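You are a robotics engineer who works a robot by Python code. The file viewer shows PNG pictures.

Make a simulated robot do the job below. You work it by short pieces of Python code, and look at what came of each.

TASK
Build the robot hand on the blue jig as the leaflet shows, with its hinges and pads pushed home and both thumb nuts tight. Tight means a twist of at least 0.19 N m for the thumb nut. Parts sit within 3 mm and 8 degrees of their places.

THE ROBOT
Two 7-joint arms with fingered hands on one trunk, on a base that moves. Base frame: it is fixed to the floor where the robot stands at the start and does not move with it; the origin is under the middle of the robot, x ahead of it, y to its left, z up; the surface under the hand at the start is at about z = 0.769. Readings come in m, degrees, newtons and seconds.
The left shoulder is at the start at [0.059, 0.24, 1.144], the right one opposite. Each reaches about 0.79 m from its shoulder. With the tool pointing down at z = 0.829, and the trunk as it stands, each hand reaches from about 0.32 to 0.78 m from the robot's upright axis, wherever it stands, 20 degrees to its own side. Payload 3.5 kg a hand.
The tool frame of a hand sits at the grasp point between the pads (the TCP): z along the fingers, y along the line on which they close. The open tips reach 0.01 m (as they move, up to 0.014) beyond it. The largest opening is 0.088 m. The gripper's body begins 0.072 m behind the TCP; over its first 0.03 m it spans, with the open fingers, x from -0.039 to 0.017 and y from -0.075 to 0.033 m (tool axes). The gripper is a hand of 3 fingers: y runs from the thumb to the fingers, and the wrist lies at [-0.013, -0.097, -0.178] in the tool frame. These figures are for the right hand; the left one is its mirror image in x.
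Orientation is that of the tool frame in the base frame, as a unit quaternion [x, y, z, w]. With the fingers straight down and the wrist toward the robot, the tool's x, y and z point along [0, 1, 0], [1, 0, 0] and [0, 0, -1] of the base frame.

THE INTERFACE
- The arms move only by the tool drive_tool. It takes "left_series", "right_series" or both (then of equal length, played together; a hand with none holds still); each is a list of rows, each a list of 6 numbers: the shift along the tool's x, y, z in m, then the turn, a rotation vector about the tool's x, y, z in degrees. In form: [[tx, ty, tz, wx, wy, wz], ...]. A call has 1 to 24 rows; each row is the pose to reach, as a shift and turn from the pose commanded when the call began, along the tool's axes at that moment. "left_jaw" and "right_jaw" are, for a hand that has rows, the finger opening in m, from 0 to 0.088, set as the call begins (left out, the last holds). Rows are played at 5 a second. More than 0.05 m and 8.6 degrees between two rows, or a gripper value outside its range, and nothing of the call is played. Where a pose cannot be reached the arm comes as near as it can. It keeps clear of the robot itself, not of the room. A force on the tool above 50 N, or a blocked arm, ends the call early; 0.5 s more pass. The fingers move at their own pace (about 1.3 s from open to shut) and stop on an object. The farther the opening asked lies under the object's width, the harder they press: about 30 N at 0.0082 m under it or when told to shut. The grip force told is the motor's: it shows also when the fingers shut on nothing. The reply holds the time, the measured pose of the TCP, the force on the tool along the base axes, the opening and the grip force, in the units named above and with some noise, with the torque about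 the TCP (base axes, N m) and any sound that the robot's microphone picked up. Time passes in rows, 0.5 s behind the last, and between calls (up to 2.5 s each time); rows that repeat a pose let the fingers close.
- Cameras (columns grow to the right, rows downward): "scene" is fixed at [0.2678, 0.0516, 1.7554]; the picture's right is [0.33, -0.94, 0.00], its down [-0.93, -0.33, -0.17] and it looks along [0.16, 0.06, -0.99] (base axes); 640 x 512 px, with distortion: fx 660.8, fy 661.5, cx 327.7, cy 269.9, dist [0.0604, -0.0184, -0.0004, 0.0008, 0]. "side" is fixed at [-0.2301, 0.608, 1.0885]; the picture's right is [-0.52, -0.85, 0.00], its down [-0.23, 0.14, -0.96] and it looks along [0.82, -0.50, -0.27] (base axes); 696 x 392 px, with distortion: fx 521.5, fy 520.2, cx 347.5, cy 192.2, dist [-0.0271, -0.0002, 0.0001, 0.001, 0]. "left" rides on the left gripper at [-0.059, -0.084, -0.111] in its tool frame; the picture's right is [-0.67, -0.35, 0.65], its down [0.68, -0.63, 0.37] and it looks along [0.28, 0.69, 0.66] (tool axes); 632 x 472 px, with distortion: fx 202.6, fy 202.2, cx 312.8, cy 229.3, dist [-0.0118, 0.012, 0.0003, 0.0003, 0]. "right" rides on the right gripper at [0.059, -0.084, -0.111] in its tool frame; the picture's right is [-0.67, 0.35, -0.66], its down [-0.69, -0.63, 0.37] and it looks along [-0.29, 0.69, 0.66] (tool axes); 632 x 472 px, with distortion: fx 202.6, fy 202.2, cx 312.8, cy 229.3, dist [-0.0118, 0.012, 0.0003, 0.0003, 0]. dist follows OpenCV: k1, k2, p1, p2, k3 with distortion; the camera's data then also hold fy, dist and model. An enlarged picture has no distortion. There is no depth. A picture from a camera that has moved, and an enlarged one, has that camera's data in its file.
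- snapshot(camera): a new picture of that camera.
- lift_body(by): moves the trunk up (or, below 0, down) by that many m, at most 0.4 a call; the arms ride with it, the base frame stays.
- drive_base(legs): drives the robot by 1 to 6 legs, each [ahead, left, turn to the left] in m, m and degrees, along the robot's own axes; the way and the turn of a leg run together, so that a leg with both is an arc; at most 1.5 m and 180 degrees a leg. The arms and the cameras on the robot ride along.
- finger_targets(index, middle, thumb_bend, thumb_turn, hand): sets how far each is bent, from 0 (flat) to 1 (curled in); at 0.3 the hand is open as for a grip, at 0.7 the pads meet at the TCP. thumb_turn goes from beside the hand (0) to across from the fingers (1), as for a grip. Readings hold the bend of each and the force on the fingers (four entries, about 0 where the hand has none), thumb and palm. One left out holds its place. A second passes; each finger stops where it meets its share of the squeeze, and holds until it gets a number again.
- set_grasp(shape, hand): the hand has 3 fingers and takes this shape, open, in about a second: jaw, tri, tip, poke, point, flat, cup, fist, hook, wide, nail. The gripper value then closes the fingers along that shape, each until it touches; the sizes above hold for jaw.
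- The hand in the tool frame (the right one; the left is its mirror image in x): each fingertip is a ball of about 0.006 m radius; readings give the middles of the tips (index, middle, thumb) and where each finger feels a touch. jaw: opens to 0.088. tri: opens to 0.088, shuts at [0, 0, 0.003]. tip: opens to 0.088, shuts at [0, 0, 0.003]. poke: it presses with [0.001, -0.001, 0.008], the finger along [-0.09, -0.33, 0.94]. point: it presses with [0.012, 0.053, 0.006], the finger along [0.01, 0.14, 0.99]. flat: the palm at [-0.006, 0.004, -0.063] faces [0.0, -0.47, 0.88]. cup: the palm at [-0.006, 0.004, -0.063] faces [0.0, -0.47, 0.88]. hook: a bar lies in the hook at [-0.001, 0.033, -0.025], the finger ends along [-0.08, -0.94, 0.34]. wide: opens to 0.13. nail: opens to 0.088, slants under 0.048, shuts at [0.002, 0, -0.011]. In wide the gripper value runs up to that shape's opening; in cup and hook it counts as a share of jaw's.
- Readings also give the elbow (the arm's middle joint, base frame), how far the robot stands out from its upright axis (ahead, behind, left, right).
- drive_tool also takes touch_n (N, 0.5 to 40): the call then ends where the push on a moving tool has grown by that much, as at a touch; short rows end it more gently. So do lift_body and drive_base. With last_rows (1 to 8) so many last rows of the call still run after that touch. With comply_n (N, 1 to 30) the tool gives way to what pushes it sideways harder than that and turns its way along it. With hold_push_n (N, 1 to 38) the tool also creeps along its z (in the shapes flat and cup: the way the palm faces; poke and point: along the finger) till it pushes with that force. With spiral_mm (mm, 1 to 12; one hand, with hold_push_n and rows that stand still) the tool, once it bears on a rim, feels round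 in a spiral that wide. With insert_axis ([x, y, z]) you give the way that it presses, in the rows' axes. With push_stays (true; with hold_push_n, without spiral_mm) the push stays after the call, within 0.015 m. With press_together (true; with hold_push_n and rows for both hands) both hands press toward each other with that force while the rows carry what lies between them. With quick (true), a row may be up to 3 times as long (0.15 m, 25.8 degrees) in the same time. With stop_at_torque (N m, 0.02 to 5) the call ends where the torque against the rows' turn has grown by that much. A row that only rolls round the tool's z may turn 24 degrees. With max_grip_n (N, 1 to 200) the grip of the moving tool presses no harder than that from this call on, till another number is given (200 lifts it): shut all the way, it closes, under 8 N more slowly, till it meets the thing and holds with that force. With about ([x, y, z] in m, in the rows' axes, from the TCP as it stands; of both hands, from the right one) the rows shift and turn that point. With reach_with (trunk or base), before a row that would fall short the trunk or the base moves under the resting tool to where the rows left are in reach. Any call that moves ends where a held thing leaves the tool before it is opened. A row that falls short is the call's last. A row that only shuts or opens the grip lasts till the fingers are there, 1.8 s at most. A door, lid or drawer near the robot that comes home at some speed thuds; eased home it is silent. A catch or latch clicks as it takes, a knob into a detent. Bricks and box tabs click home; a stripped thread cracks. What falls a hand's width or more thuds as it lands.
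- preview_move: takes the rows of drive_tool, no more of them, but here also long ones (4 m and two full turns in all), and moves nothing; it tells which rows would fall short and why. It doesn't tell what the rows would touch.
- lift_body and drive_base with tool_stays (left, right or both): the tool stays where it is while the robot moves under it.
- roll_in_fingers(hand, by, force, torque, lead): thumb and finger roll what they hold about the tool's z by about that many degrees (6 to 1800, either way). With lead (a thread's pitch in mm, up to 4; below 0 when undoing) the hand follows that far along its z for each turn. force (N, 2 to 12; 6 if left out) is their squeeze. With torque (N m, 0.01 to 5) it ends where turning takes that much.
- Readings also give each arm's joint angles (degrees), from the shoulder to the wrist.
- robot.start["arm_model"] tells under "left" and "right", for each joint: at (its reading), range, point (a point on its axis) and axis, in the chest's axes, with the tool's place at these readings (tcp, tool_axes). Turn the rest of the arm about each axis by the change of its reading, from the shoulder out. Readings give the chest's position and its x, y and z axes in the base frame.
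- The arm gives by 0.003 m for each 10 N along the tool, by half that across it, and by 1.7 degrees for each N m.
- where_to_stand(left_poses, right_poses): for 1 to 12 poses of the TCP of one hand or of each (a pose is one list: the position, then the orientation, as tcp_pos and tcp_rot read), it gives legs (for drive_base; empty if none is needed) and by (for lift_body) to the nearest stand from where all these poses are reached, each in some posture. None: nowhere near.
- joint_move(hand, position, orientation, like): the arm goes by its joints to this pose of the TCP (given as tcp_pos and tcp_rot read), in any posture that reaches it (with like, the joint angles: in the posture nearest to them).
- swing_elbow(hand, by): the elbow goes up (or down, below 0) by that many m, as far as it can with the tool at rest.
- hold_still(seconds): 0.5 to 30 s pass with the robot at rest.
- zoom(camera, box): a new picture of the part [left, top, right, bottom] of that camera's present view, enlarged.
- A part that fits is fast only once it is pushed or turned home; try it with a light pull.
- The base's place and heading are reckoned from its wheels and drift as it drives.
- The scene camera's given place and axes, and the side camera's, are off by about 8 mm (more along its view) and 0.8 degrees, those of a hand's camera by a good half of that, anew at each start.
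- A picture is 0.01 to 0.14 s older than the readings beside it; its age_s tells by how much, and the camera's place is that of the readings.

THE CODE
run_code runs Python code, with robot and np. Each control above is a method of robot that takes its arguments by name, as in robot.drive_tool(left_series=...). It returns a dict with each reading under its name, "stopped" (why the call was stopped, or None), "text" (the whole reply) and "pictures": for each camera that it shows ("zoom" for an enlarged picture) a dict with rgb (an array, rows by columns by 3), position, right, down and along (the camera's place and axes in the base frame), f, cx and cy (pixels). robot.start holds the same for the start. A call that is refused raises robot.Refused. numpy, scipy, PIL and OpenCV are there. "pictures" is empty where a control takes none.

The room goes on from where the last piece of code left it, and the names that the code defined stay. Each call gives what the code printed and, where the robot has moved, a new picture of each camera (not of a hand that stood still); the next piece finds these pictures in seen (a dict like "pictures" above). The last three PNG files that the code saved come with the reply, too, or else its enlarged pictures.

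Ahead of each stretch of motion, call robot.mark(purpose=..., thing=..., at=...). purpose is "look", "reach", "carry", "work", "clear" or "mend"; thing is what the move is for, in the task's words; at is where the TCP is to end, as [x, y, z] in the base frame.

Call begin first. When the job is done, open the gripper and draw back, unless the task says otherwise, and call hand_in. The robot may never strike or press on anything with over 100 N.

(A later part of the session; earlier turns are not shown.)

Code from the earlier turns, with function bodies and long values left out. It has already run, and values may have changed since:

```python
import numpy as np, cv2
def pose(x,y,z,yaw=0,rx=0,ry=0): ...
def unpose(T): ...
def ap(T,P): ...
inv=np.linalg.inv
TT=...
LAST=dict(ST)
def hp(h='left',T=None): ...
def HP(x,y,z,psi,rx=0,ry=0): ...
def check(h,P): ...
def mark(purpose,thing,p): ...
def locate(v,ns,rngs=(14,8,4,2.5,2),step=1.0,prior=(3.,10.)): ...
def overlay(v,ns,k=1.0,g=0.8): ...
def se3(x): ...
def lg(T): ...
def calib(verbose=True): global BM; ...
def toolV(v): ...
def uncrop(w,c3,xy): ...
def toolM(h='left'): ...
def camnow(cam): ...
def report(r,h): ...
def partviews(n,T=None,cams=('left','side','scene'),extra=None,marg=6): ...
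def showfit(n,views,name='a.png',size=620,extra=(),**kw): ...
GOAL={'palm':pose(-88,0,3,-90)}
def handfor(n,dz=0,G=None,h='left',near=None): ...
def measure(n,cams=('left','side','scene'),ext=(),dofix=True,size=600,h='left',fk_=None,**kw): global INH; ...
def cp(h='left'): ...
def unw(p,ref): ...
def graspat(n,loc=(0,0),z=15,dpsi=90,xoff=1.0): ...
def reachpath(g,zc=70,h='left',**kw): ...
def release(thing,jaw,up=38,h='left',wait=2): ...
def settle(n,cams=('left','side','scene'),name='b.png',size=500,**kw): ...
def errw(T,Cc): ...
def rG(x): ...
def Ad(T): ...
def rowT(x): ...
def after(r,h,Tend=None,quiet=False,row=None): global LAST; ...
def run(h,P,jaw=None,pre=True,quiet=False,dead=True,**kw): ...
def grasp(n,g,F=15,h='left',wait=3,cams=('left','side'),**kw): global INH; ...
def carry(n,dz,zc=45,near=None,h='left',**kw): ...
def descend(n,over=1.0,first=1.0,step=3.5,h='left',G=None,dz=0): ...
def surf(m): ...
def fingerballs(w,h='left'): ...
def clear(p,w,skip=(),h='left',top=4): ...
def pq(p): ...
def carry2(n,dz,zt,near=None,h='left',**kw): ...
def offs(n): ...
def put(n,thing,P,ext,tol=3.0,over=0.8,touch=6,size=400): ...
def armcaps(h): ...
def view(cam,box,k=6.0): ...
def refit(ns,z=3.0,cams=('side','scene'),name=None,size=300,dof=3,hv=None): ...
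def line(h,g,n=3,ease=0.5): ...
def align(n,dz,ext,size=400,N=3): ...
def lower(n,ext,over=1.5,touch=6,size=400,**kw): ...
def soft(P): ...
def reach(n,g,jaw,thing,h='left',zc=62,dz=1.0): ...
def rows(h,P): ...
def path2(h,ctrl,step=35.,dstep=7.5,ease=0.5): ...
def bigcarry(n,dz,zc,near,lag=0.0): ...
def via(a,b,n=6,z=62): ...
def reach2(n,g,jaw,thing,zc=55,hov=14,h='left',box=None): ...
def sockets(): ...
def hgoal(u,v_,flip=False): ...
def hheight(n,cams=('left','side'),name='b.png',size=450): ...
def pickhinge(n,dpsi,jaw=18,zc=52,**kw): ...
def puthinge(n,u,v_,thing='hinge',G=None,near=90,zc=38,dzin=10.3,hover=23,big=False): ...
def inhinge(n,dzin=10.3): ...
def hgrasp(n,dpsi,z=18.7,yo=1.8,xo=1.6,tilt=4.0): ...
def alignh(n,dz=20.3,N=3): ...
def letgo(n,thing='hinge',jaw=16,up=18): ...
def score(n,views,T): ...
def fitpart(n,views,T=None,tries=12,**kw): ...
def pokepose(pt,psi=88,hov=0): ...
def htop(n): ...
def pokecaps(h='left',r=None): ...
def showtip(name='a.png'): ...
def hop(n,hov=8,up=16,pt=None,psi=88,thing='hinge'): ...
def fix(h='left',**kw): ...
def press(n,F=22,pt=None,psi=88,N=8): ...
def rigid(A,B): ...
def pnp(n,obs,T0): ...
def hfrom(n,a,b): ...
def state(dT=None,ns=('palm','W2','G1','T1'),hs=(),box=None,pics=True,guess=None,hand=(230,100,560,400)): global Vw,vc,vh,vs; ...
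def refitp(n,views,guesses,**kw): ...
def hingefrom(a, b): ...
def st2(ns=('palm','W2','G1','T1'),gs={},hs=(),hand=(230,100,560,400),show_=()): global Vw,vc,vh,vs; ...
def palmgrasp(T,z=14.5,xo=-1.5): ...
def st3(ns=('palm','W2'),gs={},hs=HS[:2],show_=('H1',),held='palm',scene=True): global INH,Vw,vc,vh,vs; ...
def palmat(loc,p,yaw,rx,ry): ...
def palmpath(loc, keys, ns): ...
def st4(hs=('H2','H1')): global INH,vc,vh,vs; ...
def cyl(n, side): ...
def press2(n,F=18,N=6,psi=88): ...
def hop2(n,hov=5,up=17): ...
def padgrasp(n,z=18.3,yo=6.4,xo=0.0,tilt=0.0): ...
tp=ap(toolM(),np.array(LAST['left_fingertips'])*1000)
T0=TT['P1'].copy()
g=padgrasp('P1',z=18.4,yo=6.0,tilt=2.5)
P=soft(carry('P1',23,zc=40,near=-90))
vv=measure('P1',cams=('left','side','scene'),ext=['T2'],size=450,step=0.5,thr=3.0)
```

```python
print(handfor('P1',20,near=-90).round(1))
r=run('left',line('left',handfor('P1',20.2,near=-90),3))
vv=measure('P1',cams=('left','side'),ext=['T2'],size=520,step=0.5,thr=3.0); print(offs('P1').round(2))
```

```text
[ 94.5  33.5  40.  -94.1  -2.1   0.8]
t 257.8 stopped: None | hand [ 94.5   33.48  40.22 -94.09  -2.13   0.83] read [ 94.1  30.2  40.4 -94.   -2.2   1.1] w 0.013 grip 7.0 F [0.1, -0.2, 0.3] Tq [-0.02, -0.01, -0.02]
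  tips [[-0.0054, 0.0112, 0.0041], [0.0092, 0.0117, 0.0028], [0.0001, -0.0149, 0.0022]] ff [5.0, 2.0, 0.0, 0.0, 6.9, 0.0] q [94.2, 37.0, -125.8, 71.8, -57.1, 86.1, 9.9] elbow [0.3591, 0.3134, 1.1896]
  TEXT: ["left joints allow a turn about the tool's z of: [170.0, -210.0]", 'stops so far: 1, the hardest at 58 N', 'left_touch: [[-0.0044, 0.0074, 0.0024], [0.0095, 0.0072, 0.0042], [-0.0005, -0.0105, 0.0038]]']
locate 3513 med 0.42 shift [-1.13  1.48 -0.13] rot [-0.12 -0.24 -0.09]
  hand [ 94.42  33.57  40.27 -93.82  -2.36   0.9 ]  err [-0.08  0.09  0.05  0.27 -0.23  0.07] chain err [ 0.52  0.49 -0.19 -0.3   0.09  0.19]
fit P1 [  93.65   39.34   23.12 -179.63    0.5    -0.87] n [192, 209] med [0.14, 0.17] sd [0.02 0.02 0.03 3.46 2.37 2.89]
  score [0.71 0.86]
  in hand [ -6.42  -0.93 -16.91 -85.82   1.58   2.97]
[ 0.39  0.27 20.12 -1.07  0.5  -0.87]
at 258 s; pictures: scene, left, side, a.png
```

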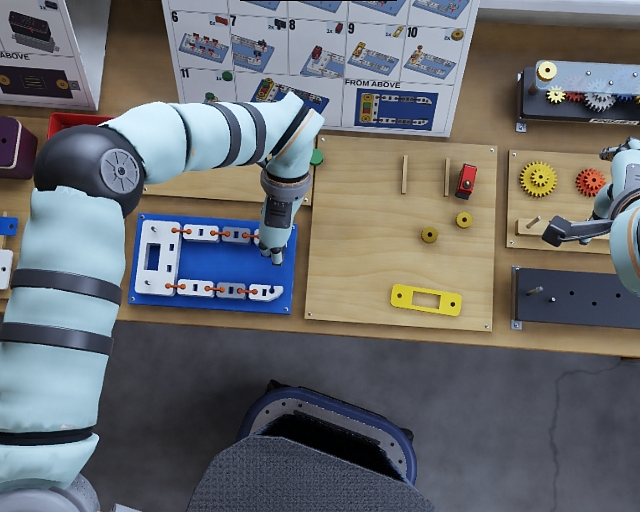

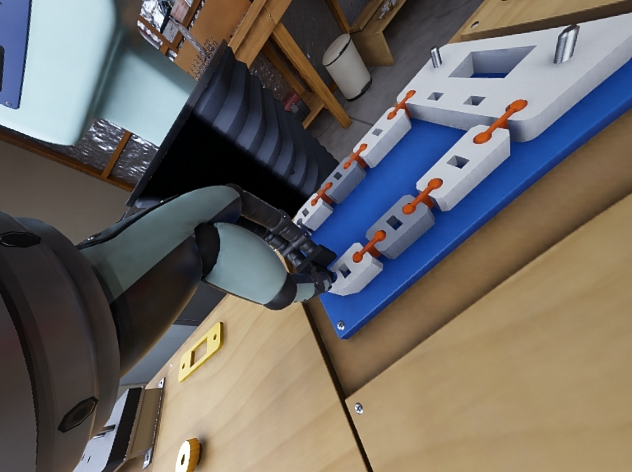

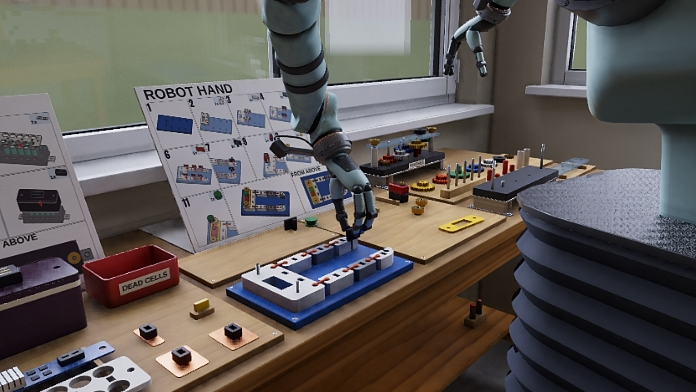

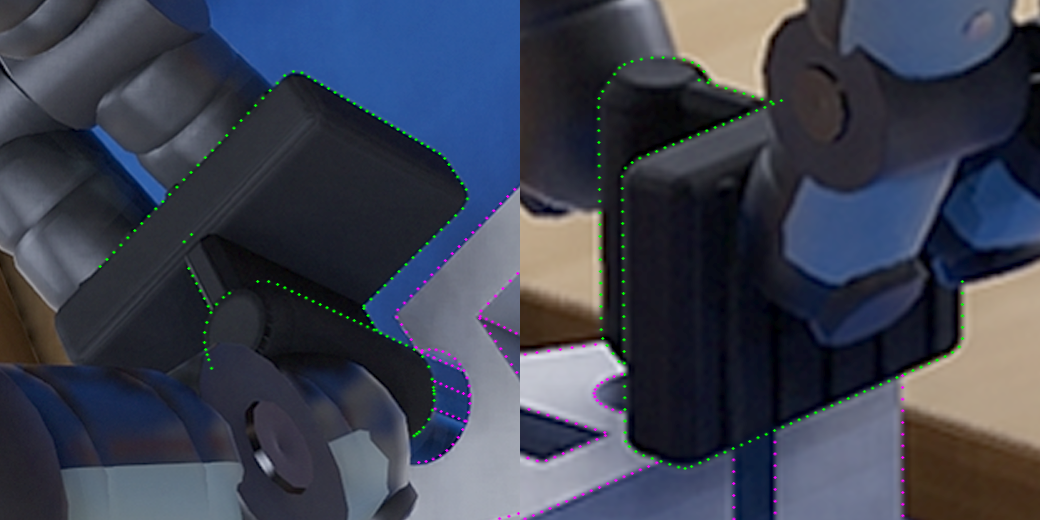

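```python
r=run('left',descend('P1',over=0,dz=11.2,first=0.8,step=2.2),touch_n=3.5)
vv=measure('P1',cams=('left','side'),ext=['T2'],size=520,step=0.5,thr=3.0); print(offs('P1').round(2))
```

```text
t 259.1 stopped: None | hand [ 94.4   33.47  31.39 -92.74  -2.89   1.72] read [ 95.   30.4  30.5 -92.7  -2.4   1.8] w 0.013 grip 7.3 F [0.2, 0.2, -0.3] Tq [0.03, 0.01, 0.01]
  tips [[-0.0054, 0.0112, 0.0041], [0.0092, 0.0117, 0.0028], [0.0001, -0.0149, 0.0022]] ff [5.1, 1.9, 0.0, 0.0, 7.1, 0.0] q [92.9, 36.0, -125.9, 69.8, -56.9, 86.3, 10.4] elbow [0.3561, 0.3077, 1.1784]
  TEXT: ["left joints allow a turn about the tool's z of: [170.0, -210.0]", 'stops so far: 1, the hardest at 58 N', 'left_touch: [[-0.0036, 0.0083, 0.0031], [0.0098, 0.0066, 0.0032], [-0.0011, -0.0103, 0.0032]]']
locate 3221 med 0.46 shift [-0.65  1.82  0.55] rot [0.05 0.02 0.06]
  hand [ 94.03  34.16  31.65 -92.91  -2.46   1.81]  err [-0.37  0.69  0.26 -0.18  0.43  0.09] chain err [ 0.06  1.01  0.08  0.25  0.13 -0.12]
fit P1 [  93.02   40.     14.48 -179.21    0.87   -0.03] n [128, 185] med [0.14, 0.12] sd [0.02 0.04 0.03 5.79 2.98 3.18]
  score [0.68 0.82]
  in hand [ -6.53  -0.81 -16.93 -86.28   1.66   3.42]
[-0.25  0.93 11.48 -0.65  0.87 -0.03]
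at 259 s; pictures: scene, left, side, a.png
```

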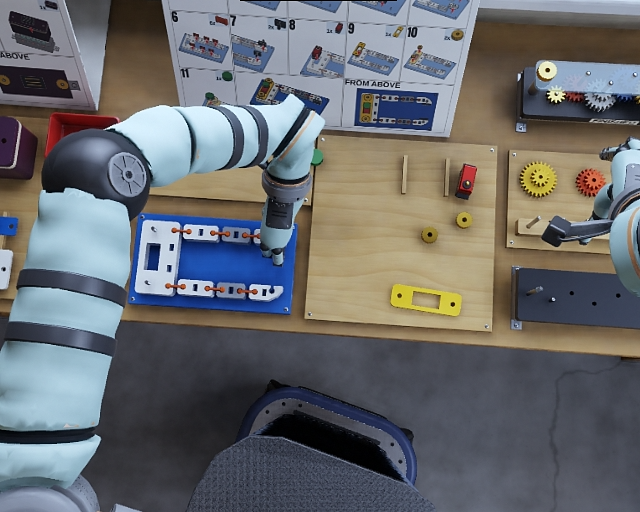

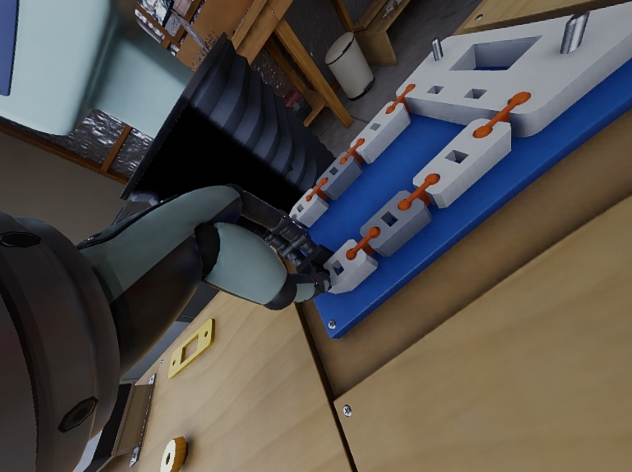

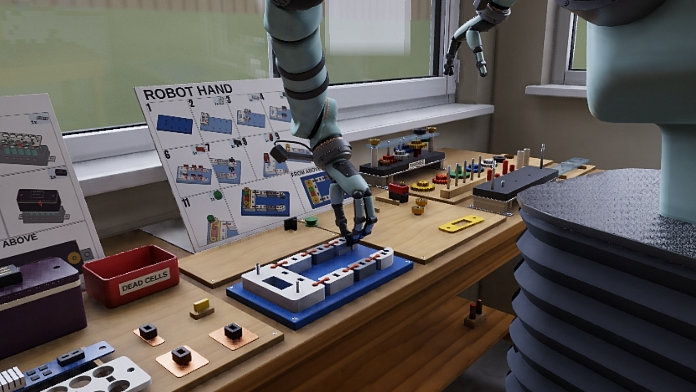

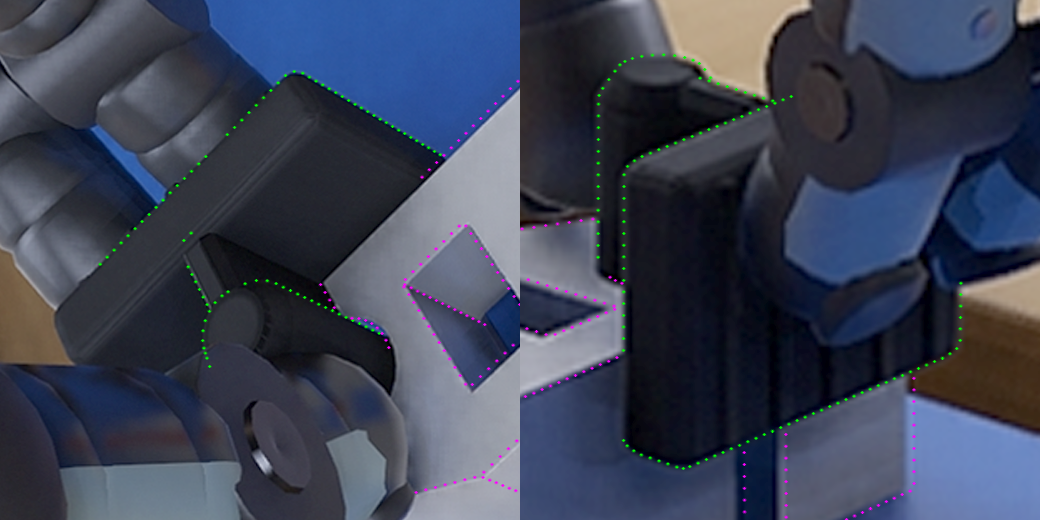

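```python
release('pad',26,up=16); fix(held='P1')
TT['T2']=fitpart('T2',partviews('T2',cams=('left','side')),dof=3,rngs=(7,4,3,2)); GOAL['P1']=TT['T2']@pose(11,-3,0,180)
vv=hheight('P1',size=520)
```

```text
t 261.6 stopped: None | hand [ 94.14  33.95  47.57 -92.86  -2.59   1.78] read [ 92.6  28.7  48.1 -92.8  -2.3   1.7] w 0.0228 grip 0.0 F [-0.6, 0.7, -0.4] Tq [0.0, 0.0, -0.02]
  tips [[-0.0047, 0.0201, 0.0039], [0.0084, 0.0202, 0.0043], [0.0, -0.0207, 0.0032]] ff [0.0, 0.0, 0.0, 0.0, 0.1, 0.1] q [95.1, 37.8, -125.8, 72.9, -57.0, 86.4, 11.5] elbow [0.3552, 0.3157, 1.1939]
  TEXT: ["left joints allow a turn about the tool's z of: [170.0, -200.0]", 'stops so far: 1, the hardest at 58 N']
locate 3626 med 0.43 shift [ 0.05  0.99 -0.81] rot [-0.05  0.07  0.03]
  hand [ 93.64  32.93  46.92 -92.88  -2.29   1.78]  err [-0.5  -1.02 -0.65 -0.02  0.3  -0.  ] chain err [-0.34 -0.37 -0.62  0.38  0.08 -0.07]
fit T2 [82.09 42.37  3.    1.96  0.    0.  ] n [429, 299] med [0.31, 0.27] sd [0.01 0.02 0.91]
  score [0.83 0.7 ]
fit P1 [  92.85   40.      3.06 -177.81    0.58    0.1 ] n [102, 239] med [0.26, 0.15] sd [0.03 0.03 0.03 4.69 3.77 3.51]
  score [0.68 0.91]
  offset [-0.34  0.26  0.06  0.23  0.58  0.1 ]
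at 262 s; pictures: scene, left, side, b.png
```

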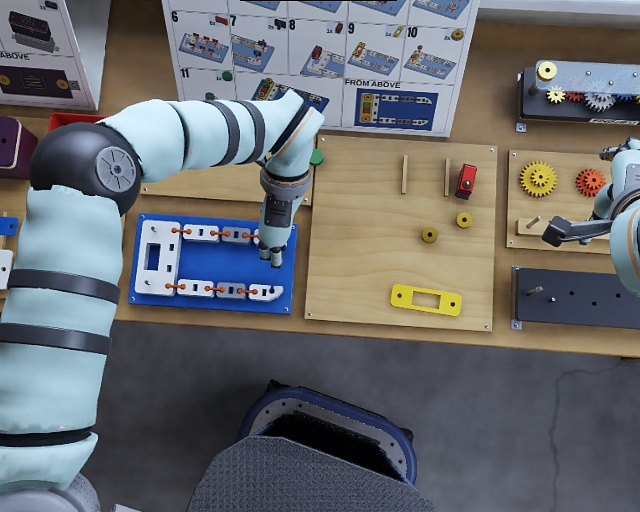

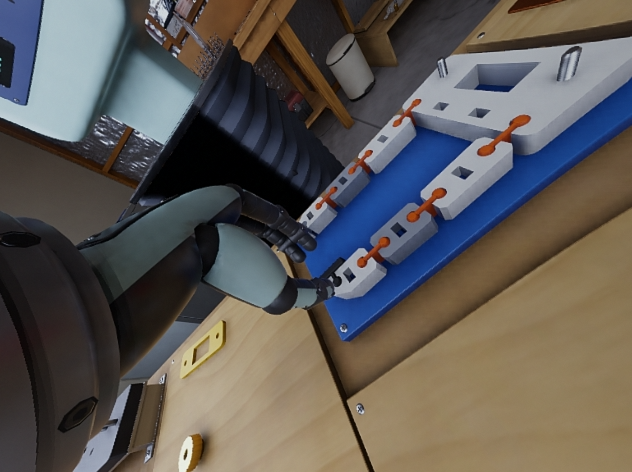

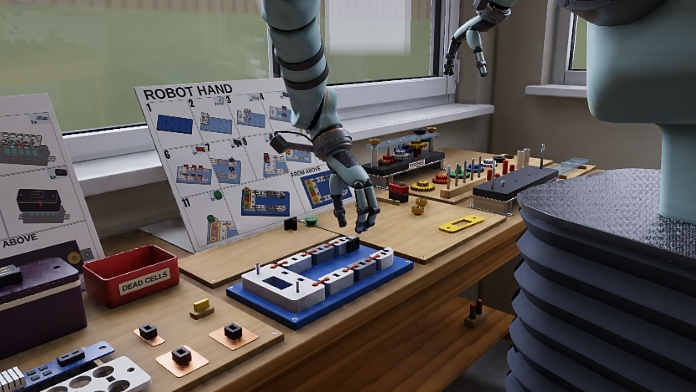

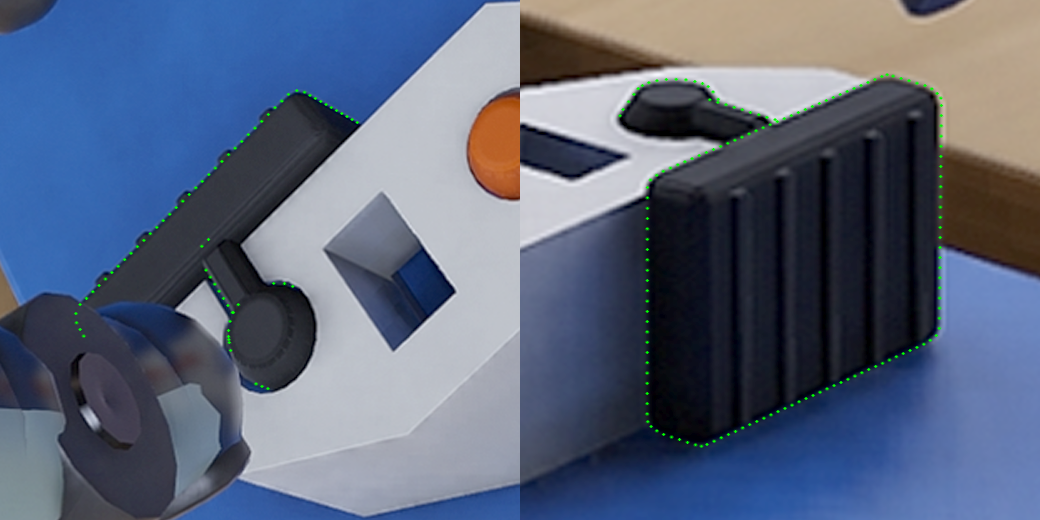

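```python
def padpress(n,psi,F=13):
    c0=ap(TT[n],[0,5.4,0]); g=np.array([c0[0],c0[1],32.0,psi,0,0]); Y=HP(*g)[:3,1]; g[4:]=2.5*np.array([Y[1],-Y[0]]); c=cp(); g=unw(g,c[3])
    mark('work','pad',g-[0,0,2,0,0,0])
    P=[np.r_[(c[:2]+g[:2])/2,c[2]-3,(c[3:]+g[3:])/2]]+[np.r_[g[:2],z,g[3:]] for z in (39.5,35.5,32.8,30.8,29,27.4,25.8,24.4)]
    r=run('left',P,jaw=0,touch_n=F); fix()
    print(ap(inv(TT[n])@toolM(),np.array(LAST['left_fingertips'])*1000).round(1))
    vv=partviews(n,cams=('left','side'),marg=10); TT[n]=fitpart(n,vv,rngs=(5,3,2),step=0.5,thr=3.,tries=0); showfit(n,vv,'a.png',480,marg=1.8,g=0.55)
padpress('P1',-90)
```

```text
t 263.8 stopped: stopped in row 9 (left hand): the force on the tool changed by as much as was asked; the commanded pose now lies on the row's line, as far along as the tool got | hand [ 94.52  38.19  29.92 -90.11  -2.9    0.  ] read [ 93.5  34.   31.1 -90.   -3.   -0.1] w 0.0 grip 4.8 F [0.9, 0.4, 2.4] Tq [-0.02, -0.04, 0.01]
  tips [[-0.0047, 0.0, 0.0027], [0.0094, 0.0015, 0.0035], [0.0008, -0.0049, 0.0021]] ff [0.1, 0.1, 0.0, 0.0, 0.1, 0.1] q [91.8, 37.7, -124.6, 69.5, -55.7, 85.8, 10.3] elbow [0.3573, 0.3196, 1.1755]
  TEXT: ["left joints allow a turn about the tool's z of: [170.0, -200.0]", 'stops so far: 1, the hardest at 58 N', "stopped in row 9 (left hand): the force on the tool changed by as much as was asked; the commanded pose now lies on the row's line, as far along as the tool got"]
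locate 3027 med 0.43 shift [-1.    0.77  0.21] rot [0.1  0.01 0.08]
  hand [ 93.15  36.7   31.2  -90.23  -2.97  -0.13]  err [-1.37 -1.49  1.27 -0.13 -0.06 -0.13] chain err [-1.37 -1.49  1.27 -0.06 -0.14 -0.12]
[[ 4.6  3.  25.5]
 [-9.5  5.1 24.8]
 [-1.1 -1.7 25.8]]
fit P1 [  91.58   39.5     2.14 -172.54   -1.37    3.16] n [30, 207] med [0.59, 0.31] sd [0.07 0.06 0.07 9.45 5.74 5.  ]
  score [0.61 0.8 ]
at 271 s; pictures: scene, left, side, a.png
```

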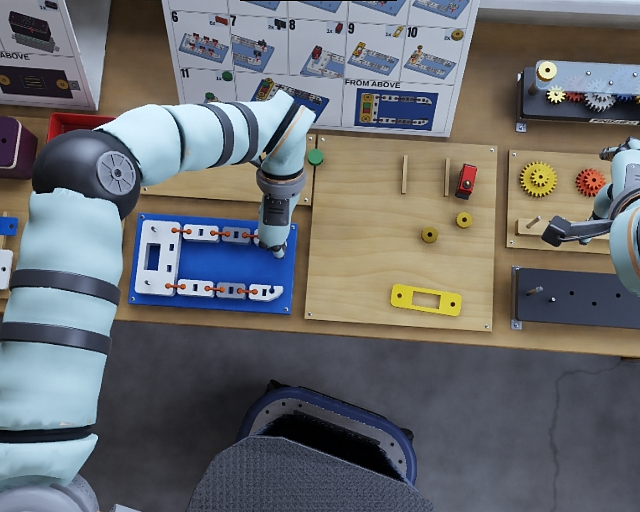

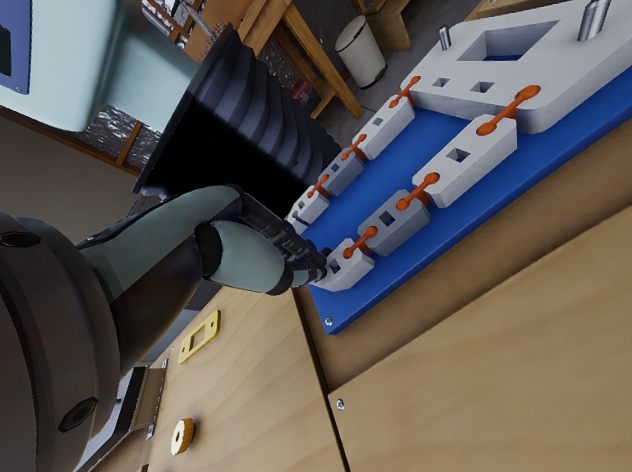

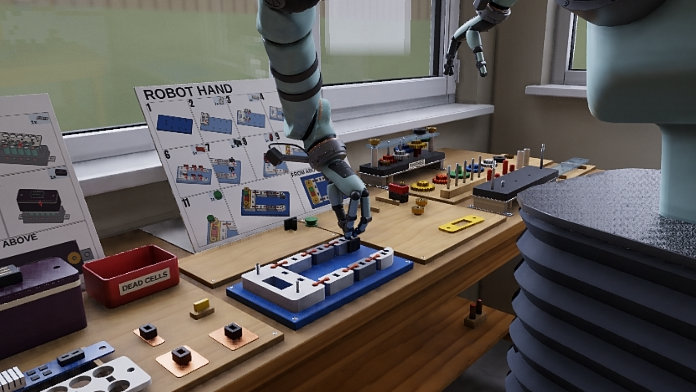

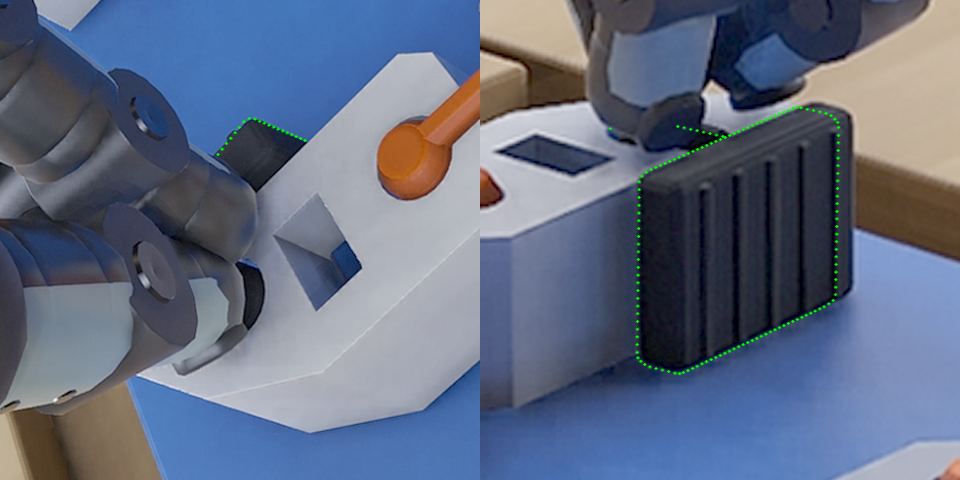

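```python
TT['P1']=pose(92.9,39.9,3,-177.8)
vv=partviews('P2',cams=('side','scene')); TT['P2']=fitpart('P2',vv,dof=3,rngs=(5,3,2))
gP=padgrasp('P2',z=18.4,yo=5.8,tilt=2.5,xo=-0.2); c=cp(); hov=14; g2=gP+[0,0,hov,0,0,0]; zt=62
ctrl=[np.r_[c[:2],zt-6,c[3]+4,c[4:]],np.r_[c[:2]*0.8+gP[:2]*0.2,zt+4,c[3]*0.75+gP[3]*0.25,c[4:]*0.5],np.r_[gP[:2]*0.93+c[:2]*0.07,zt+4,gP[3]*0.95+c[3]*0.05,gP[4:]],np.r_[gP[:2],g2[2]+16,gP[3:]],np.r_[gP[:2],g2[2]+7,gP[3:]],g2]
A,B=path2('left',ctrl,dstep=8.0); print(len(A),len(B)); print(np.round(A,1)); print(np.round(B,1)[[0,5,10,15,18,20,22,23]])
print(check('left',A+B[::3]+[B[-1],gP]))
```

```text
fit P2 [103.   177.22   0.     0.36   0.     0.  ] n [225] med [0.19] sd [0.1  0.1  4.73]
  score [0.89]
3 24
[[ 93.2  37.8  43.4 -86.8  -2.9  -0.1]
 [ 93.4  40.5  51.4 -81.8  -2.8  -0.1]
 [ 93.5  42.8  54.9 -78.2  -2.7  -0.1]]
[[ 93.8  45.9  58.1 -73.4  -2.5  -0.1]
 [ 95.8  76.5  64.8 -33.4  -1.1  -0.1]
 [ 97.9 109.6  66.    6.5   0.1  -0. ]
 [100.2 143.4  65.4  46.5   1.4  -0. ]
 [101.5 164.   63.2  70.5   2.1   0. ]
 [102.5 178.6  55.9  86.5   2.5   0. ]
 [102.8 183.   35.9  90.4   2.5   0. ]
 [102.8 183.   32.4  90.4   2.5   0. ]]
every row is in reach
at 271 s; pictures: scene, side, 1980_zoom.png, 1981_zoom.png
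```

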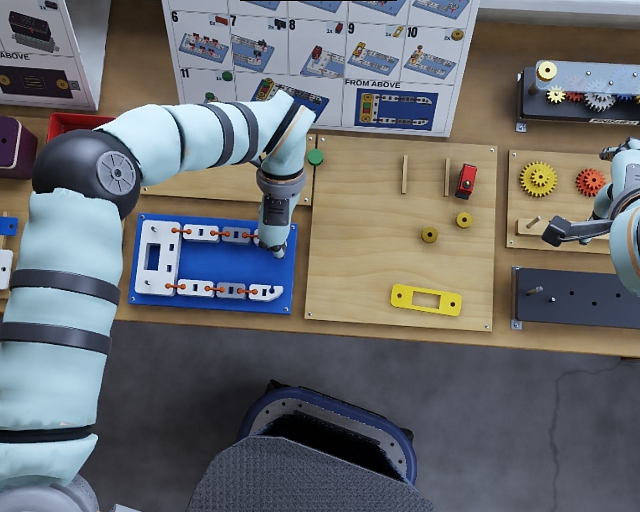

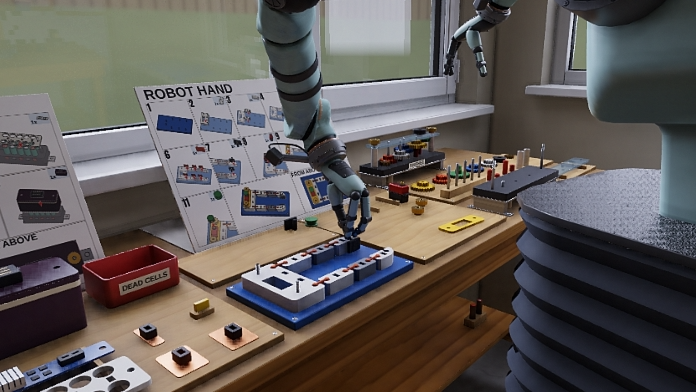

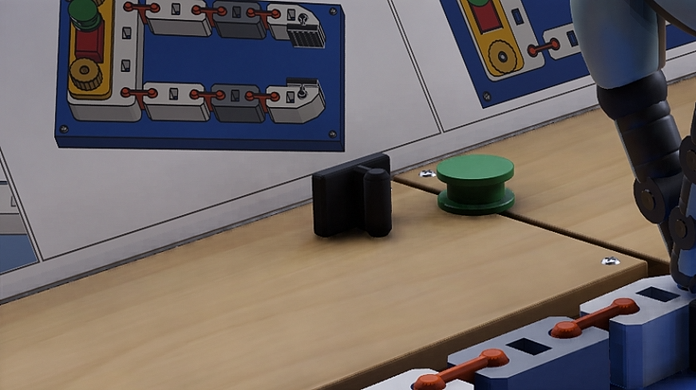

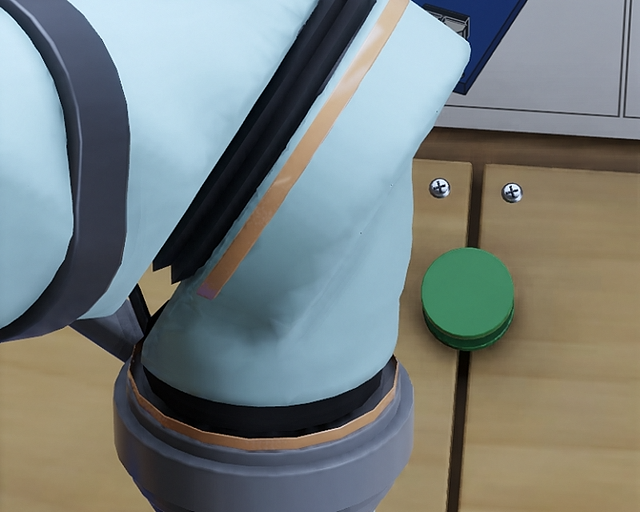

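```python
TT['P2']=pose(103.07,177.35,0,0.25)
gP=padgrasp('P2',z=18.4,yo=5.8,tilt=2.5,xo=-0.2)
mark('reach','pad',gP)
run('left',A,quiet=True); run('left',B,jaw=31); fix()
run('left',[np.r_[gP[:2],gP[2]+hov*k,gP[3:]] for k in (0.8,0.42,0.12,0)]); fix()
tp=ap(toolM(),np.array(LAST['left_fingertips'])*1000); print(ap(inv(TT['P2']),tp).round(1))
vv=partviews('P2',cams=('left','side'),marg=14); showfit('P2',vv,'a.png',450,marg=2.0,g=0.55)
```

```text
t 277.7 stopped: None | hand [102.77 183.02  32.4   90.36   2.5    0.02] read [101.5 178.4  34.5  90.4   2.7   0. ] w 0.0315 grip 0.0 F [-0.6, -0.6, -0.2] Tq [-0.01, -0.04, 0.0]
  tips [[-0.0056, 0.0209, 0.003], [0.0093, 0.0222, 0.0034], [0.0002, -0.0223, 0.0018]] ff [0.0, 0.0, 0.0, 0.1, 0.0, 0.1] q [94.1, 45.4, -124.9, 91.2, 51.8, -53.2, 135.5] elbow [0.3446, 0.3514, 1.1982]
  TEXT: ["left joints allow a turn about the tool's z of: [130.0, -90.0]", 'stops so far: 1, the hardest at 58 N']
locate 452 med 0.29 shift [-0.12 -1.94 -0.34] rot [0.03 0.03 0.11]
  hand [102.09 178.52  33.06  90.24   2.72   0.18]  err [-0.68 -4.5   0.66 -0.12  0.22  0.17] chain err [-0.68 -4.5   0.66  0.22  0.17 -0.12]
t 278.8 stopped: None | hand [102.84 183.15  18.4   90.25   2.5    0.01] read [102.1 181.1  18.9  90.3   2.7   0. ] w 0.0315 grip 0.1 F [0.2, 0.8, 0.6] Tq [0.01, 0.0, 0.01]
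  tips [[-0.0056, 0.0209, 0.003], [0.0093, 0.0222, 0.0034], [0.0002, -0.0223, 0.0018]] ff [0.0, 0.1, 0.0, 0.0, 0.1, 0.0] q [91.9, 44.0, -124.4, 88.4, 50.6, -52.3, 135.3] elbow [0.3431, 0.3446, 1.1854]
  TEXT: ["left joints allow a turn about the tool's z of: [120.0, -90.0]", 'stops so far: 1, the hardest at 58 N']
locate 419 med 0.3 shift [ 0.43 -0.93  1.01] rot [0.05 0.   0.07]
  hand [103.16 181.86  19.58  90.14   2.77   0.18]  err [ 0.32 -1.29  1.18 -0.11  0.27  0.17] chain err [ 0.21 -1.57  1.08  0.28  0.18 -0.13]
[[  5.7  25.5  17.6]
 [ -9.2  26.9  17.3]
 [ -0.1 -17.7  16.7]]
at 279 s; pictures: scene, left, side, a.png
```

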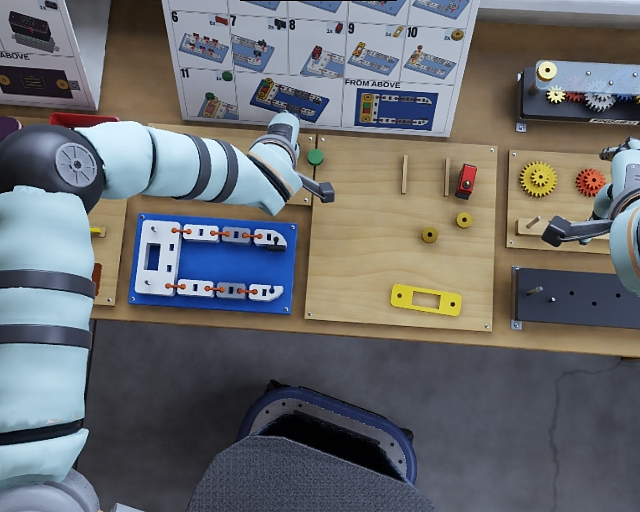

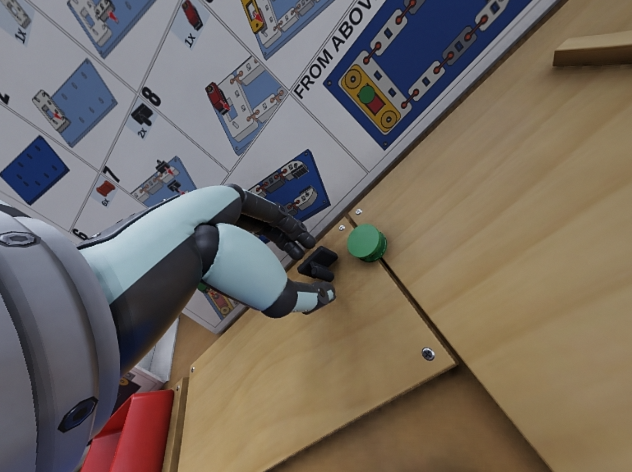

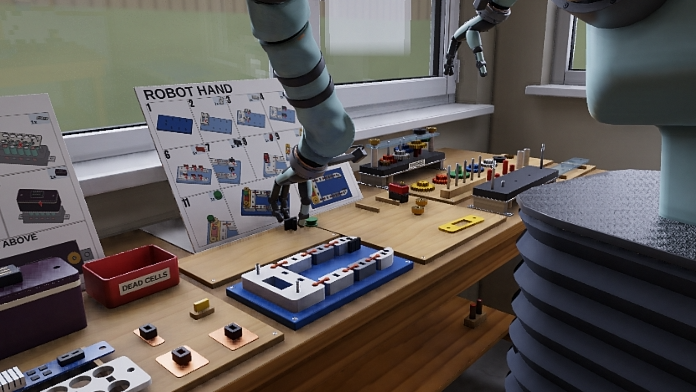

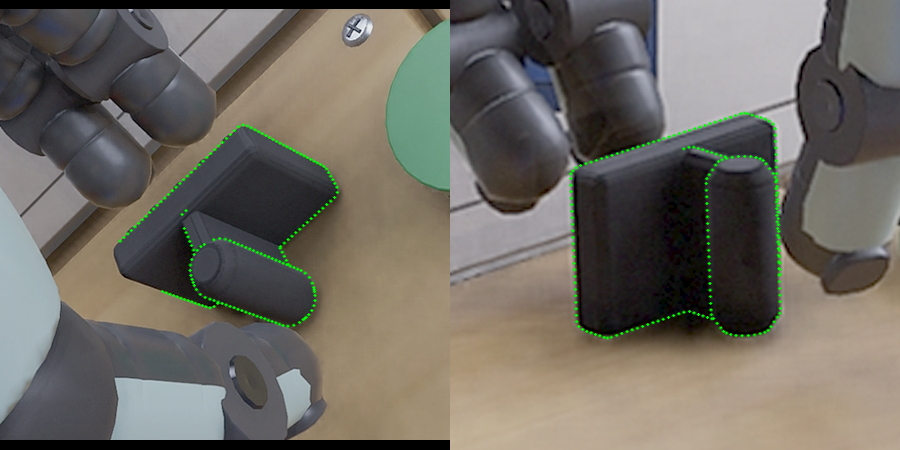

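```python
g=padgrasp('P2',z=17.7,yo=6.4,tilt=2.5,xo=-0.2)
r=grasp('P2',g,F=10,wait=4,rngs=(16,10,5,3,2),step=0.5,thr=3.0)
e=unpose(TT['P2']); print(LAST['left_finger forces'])
if abs(e[3])<8 and np.linalg.norm(e[4:])<6 and LAST['left_finger forces'][4]>4:
    TT['T1']=fitpart('T1',partviews('T1',cams=('side','scene')),dof=3,rngs=(7,4,3,2))
    GOAL['P2']=TT['T1']@pose(11,3.15,0,0)
    mark('carry','pad',handfor('P2',11,near=90))
    P=soft(carry('P2',23,zc=38,near=90)); print(len(P))
    r=run('left',P)
    vv=measure('P2',cams=('left','side'),ext=['T1'],size=480,step=0.5,thr=3.0); print(offs('P2').round(2))
```

```text
t 280.1 stopped: None | hand [102.84 183.75  17.7   90.25   2.5    0.01] read [103.6 181.3  19.2  90.3   2.7   0. ] w 0.0163 grip 10.2 F [-0.4, -0.4, 0.7] Tq [-0.01, -0.05, -0.05]
  tips [[-0.0055, 0.0133, 0.0033], [0.0089, 0.0117, 0.0028], [0.0001, -0.0147, 0.0027]] ff [2.1, 1.5, 0.0, 0.0, 3.6, 0.0] q [91.8, 43.7, -124.3, 87.9, 50.7, -52.1, 135.1] elbow [0.345, 0.3438, 1.1838]
  TEXT: ["left joints allow a turn about the tool's z of: [120.0, -100.0]", 'stops so far: 1, the hardest at 58 N', 'left_mean force: [0.21, 0.01, 0.29]', 'left_touch: [[-0.0053, 0.0088, 0.0032], [0.0091, 0.0072, 0.0032], [-0.0009, -0.0104, 0.0014]]']
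locate 276 med 0.36 shift [ 0.51 -0.45 -0.09] rot [ 0.02 -0.01  0.17]
  hand [103.94 183.    18.06  90.13   2.75   0.21]  err [ 1.1  -0.74  0.36 -0.12  0.25  0.2 ] chain err [ 1.12 -1.46  0.67  0.36  0.28 -0.17]
fit P2 [104.69 176.53   0.27   7.     0.08  -0.99] n [186, 219] med [0.12, 0.29] sd [0.02 0.04 0.05 3.53 2.89 3.18]
  score [0.69 0.69]
  in hand [ -7.32  -0.79 -17.46 -83.1   -1.2    2.67]
[2.1, 1.5, 0.0, 0.0, 3.6, 0.0]
at 280 s; pictures: scene, left, side, b.png
```

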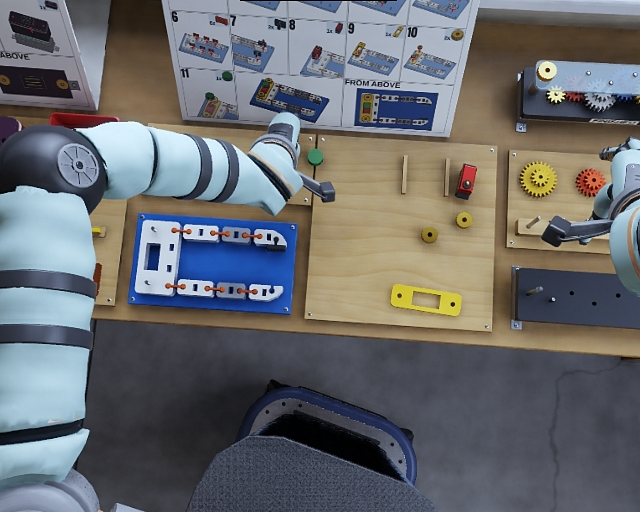

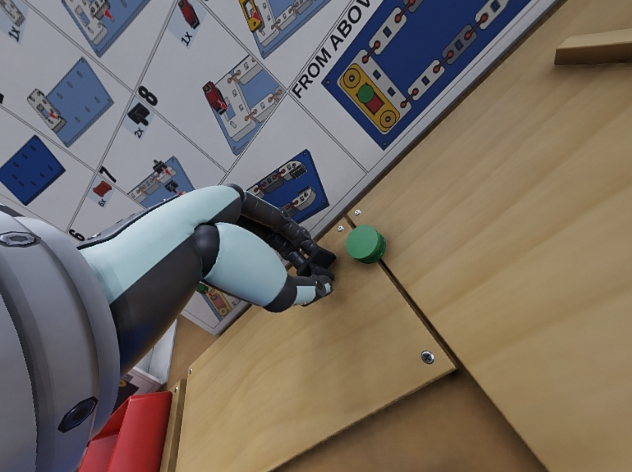

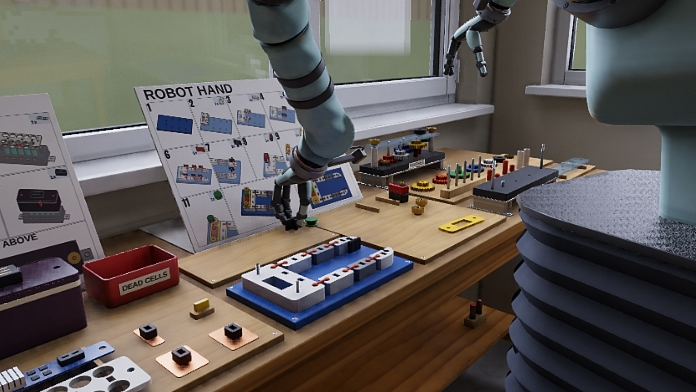

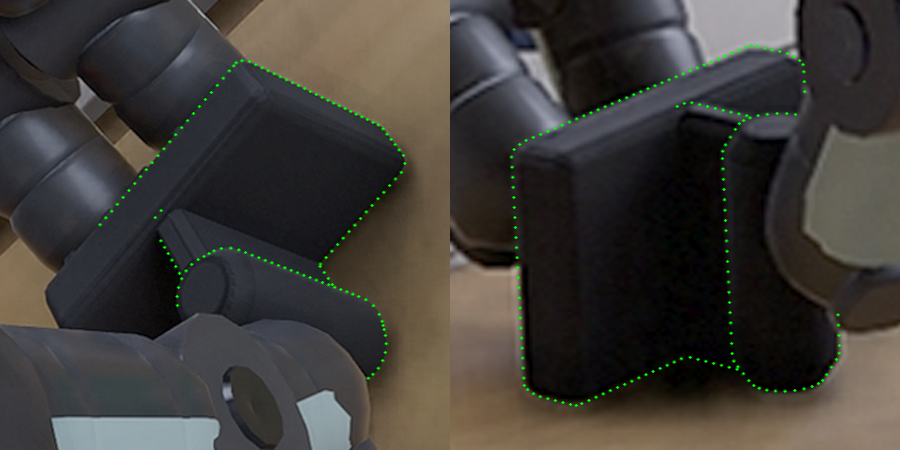

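```python
TT['T1']=fitpart('T1',partviews('T1',cams=('side','scene')),dof=3,rngs=(7,4,3,2))
GOAL['P2']=TT['T1']@pose(11,3.15,0,0)
mark('carry','pad',handfor('P2',11,near=90))
P=soft(carry('P2',23,zc=38,near=90)); c=cp(); P=[c+(P[0]-c)*0.25]+P; print(len(P))
r=run('left',P)
vv=measure('P2',cams=('left','side'),ext=['T1'],size=480,step=0.5,thr=3.0); print(offs('P2').round(2))
```

```text
fit T1 [ 82.26 -42.     3.     0.11   0.     0.  ] n [478, 612] med [0.22, 0.18] sd [0.02 0.02 1.07]
  score [0.85 0.85]
12
t 282.8 stopped: None | hand [ 93.6  -32.32  43.8   83.21   2.79   0.87] read [ 93.9 -35.4  45.2  83.7   2.7   0.9] w 0.0145 grip 10.6 F [-0.1, 1.4, 0.3] Tq [-0.03, 0.04, -0.01]
  tips [[-0.0054, 0.0119, 0.0028], [0.0089, 0.0117, 0.0028], [-0.0004, -0.0137, 0.0018]] ff [5.0, 3.2, 0.1, 0.0, 8.3, 0.0] q [76.0, 53.5, -110.7, 133.4, 47.6, -102.5, 158.2] elbow [0.3044, 0.4083, 1.1373]
  TEXT: ["left joints allow a turn about the tool's z of: [340.0, -20.0]", 'stops so far: 1, the hardest at 58 N', 'left_touch: [[-0.0054, 0.0089, 0.0028], [0.009, 0.0073, 0.0038], [0.0002, -0.0101, 0.0026]]']
locate 2336 med 0.44 shift [ 0.86 -0.63  0.9 ] rot [ 0.14 -0.01  0.05]
  hand [ 95.05 -33.49  45.58  83.45   2.92   0.82]  err [ 1.45 -1.17  1.78  0.24  0.12 -0.06] chain err [ 1.45 -1.17  1.78  0.13 -0.07  0.24]
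fit P2 [ 95.26 -38.88  28.39   0.44   1.32   1.26] n [185, 247] med [0.23, 0.39] sd [0.02 0.04 0.04 2.99 2.99 3.32]
  score [0.78 0.81]
  in hand [ -6.16  -1.16 -16.89 -83.04   0.25   1.64]
[ 2.01 -0.06 25.39  0.33  1.32  1.26]
at 283 s; pictures: scene, left, side, a.png
```

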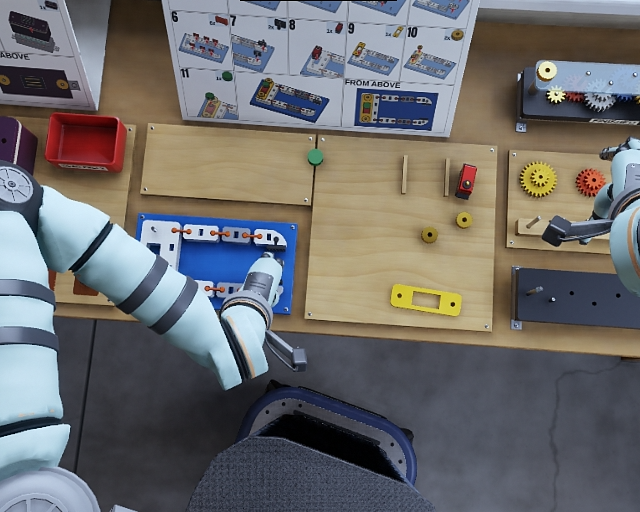

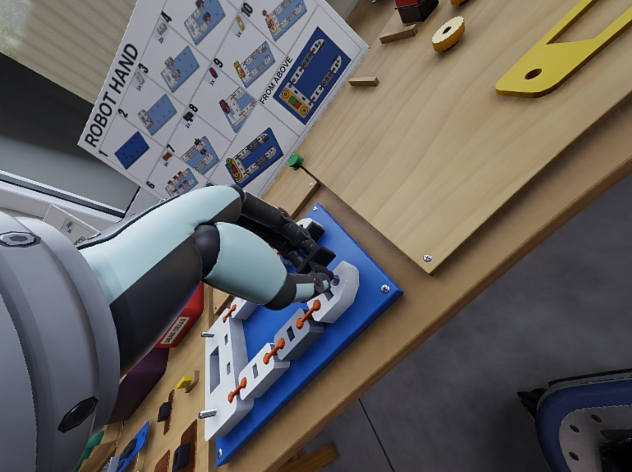

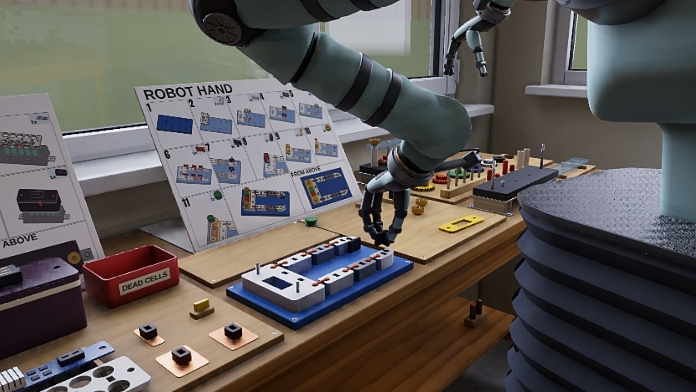

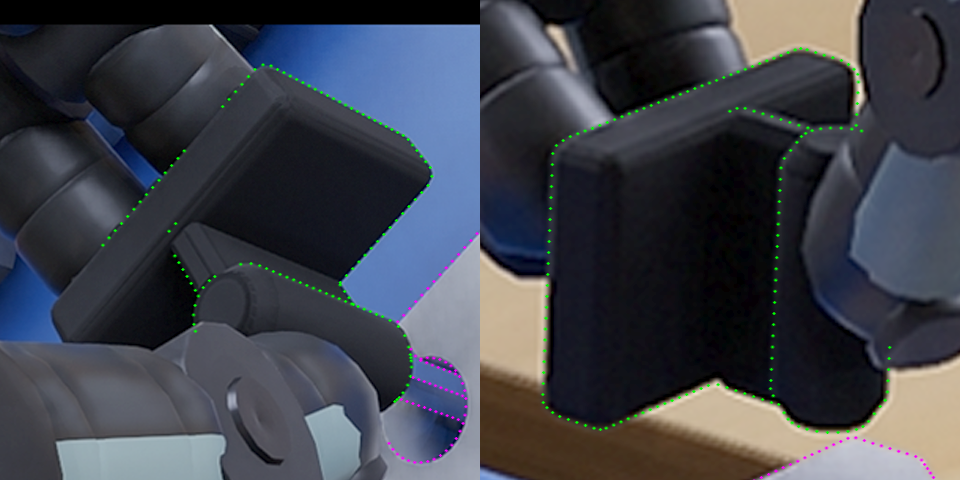

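```python
r=run('left',line('left',handfor('P2',20.0,near=90),3))
vv=measure('P2',cams=('left','side'),ext=['T1'],size=480,step=0.5,thr=3.0); e=offs('P2'); print(e.round(2))
if np.linalg.norm(e[:2])<1.5 and abs(e[3])<3 and np.linalg.norm(e[4:])<3:
    r=run('left',descend('P2',over=0,dz=11.2,first=0.8,step=2.2),touch_n=3.5)
    vv=measure('P2',cams=('left','side'),ext=['T1'],size=480,step=0.5,thr=3.0); print(offs('P2').round(2))
```

```text
t 283.9 stopped: None | hand [ 92.7  -33.04  40.05  83.15   1.6   -0.45] read [ 91.9 -35.6  38.2  83.5   1.4  -0.6] w 0.0145 grip 10.0 F [0.6, 0.0, -0.1] Tq [0.0, 0.01, -0.04]
  tips [[-0.0054, 0.0119, 0.0028], [0.0089, 0.0117, 0.0028], [-0.0004, -0.0137, 0.0018]] ff [5.0, 3.2, 0.0, 0.0, 8.2, 0.0] q [75.4, 54.6, -110.9, 132.9, 45.1, -98.4, 156.8] elbow [0.3039, 0.4129, 1.1372]
  TEXT: ["left joints allow a turn about the tool's z of: [340.0, -20.0]", 'stops so far: 1, the hardest at 58 N', 'left_touch: [[-0.0055, 0.0075, 0.0031], [0.0095, 0.0074, 0.0032], [0.0002, -0.0092, 0.0016]]']
locate 2100 med 0.44 shift [ 0.93 -0.13  0.28] rot [ 0.09 -0.01 -0.01]
  hand [ 93.44 -33.75  39.15  83.45   1.5   -0.61]  err [ 0.74 -0.71 -0.9   0.3  -0.1  -0.16] chain err [ 1.02 -1.05 -0.36 -0.04 -0.19  0.36]
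fit P2 [ 94.09 -39.5   21.98   0.56  -0.18  -0.31] n [184, 247] med [0.19, 0.32] sd [0.02 0.04 0.04 2.78 2.7  2.98]
  score [0.78 0.78]
  in hand [ -6.1   -1.17 -17.02 -82.89   0.11   1.7 ]
[ 0.84 -0.67 18.98  0.45 -0.18 -0.31]
t 285.2 stopped: None | hand [ 92.74 -33.13  31.4   83.     1.68  -0.32] read [ 93.  -36.8  31.6  83.    1.7  -0.3] w 0.0145 grip 10.0 F [0.1, 0.2, -0.2] Tq [-0.02, -0.04, -0.01]
  tips [[-0.0054, 0.0119, 0.0028], [0.0089, 0.0117, 0.0028], [-0.0004, -0.0137, 0.0018]] ff [5.0, 3.2, 0.1, 0.0, 8.2, 0.0] q [74.5, 53.9, -111.2, 131.7, 43.8, -98.1, 156.2] elbow [0.3014, 0.413, 1.132]
  TEXT: ["left joints allow a turn about the tool's z of: [340.0, -20.0]", 'stops so far: 1, the hardest at 58 N', 'left_touch: [[-0.0043, 0.0085, 0.0035], [0.0089, 0.0073, 0.003], [-0.0003, -0.0095, 0.0014]]']
locate 1900 med 0.39 shift [-0.43 -0.08 -0.04] rot [ 0.04 -0.    0.09]
  hand [ 92.56 -33.68  31.89  82.94   1.75  -0.17]  err [-0.18 -0.55  0.49 -0.06  0.08  0.15] chain err [ 0.32 -1.21  0.46  0.07  0.04  0.14]
fit P2 [ 92.98 -39.38  14.7   -0.2   -0.09   0.22] n [125, 159] med [0.15, 0.32] sd [0.03 0.06 0.06 6.42 3.56 3.7 ]
  score [0.75 0.76]
  in hand [ -6.13  -1.13 -17.   -83.14   0.16   1.88]
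[-0.27 -0.55 11.7  -0.31 -0.09  0.22]
at 285 s; pictures: scene, left, side, a.png
```

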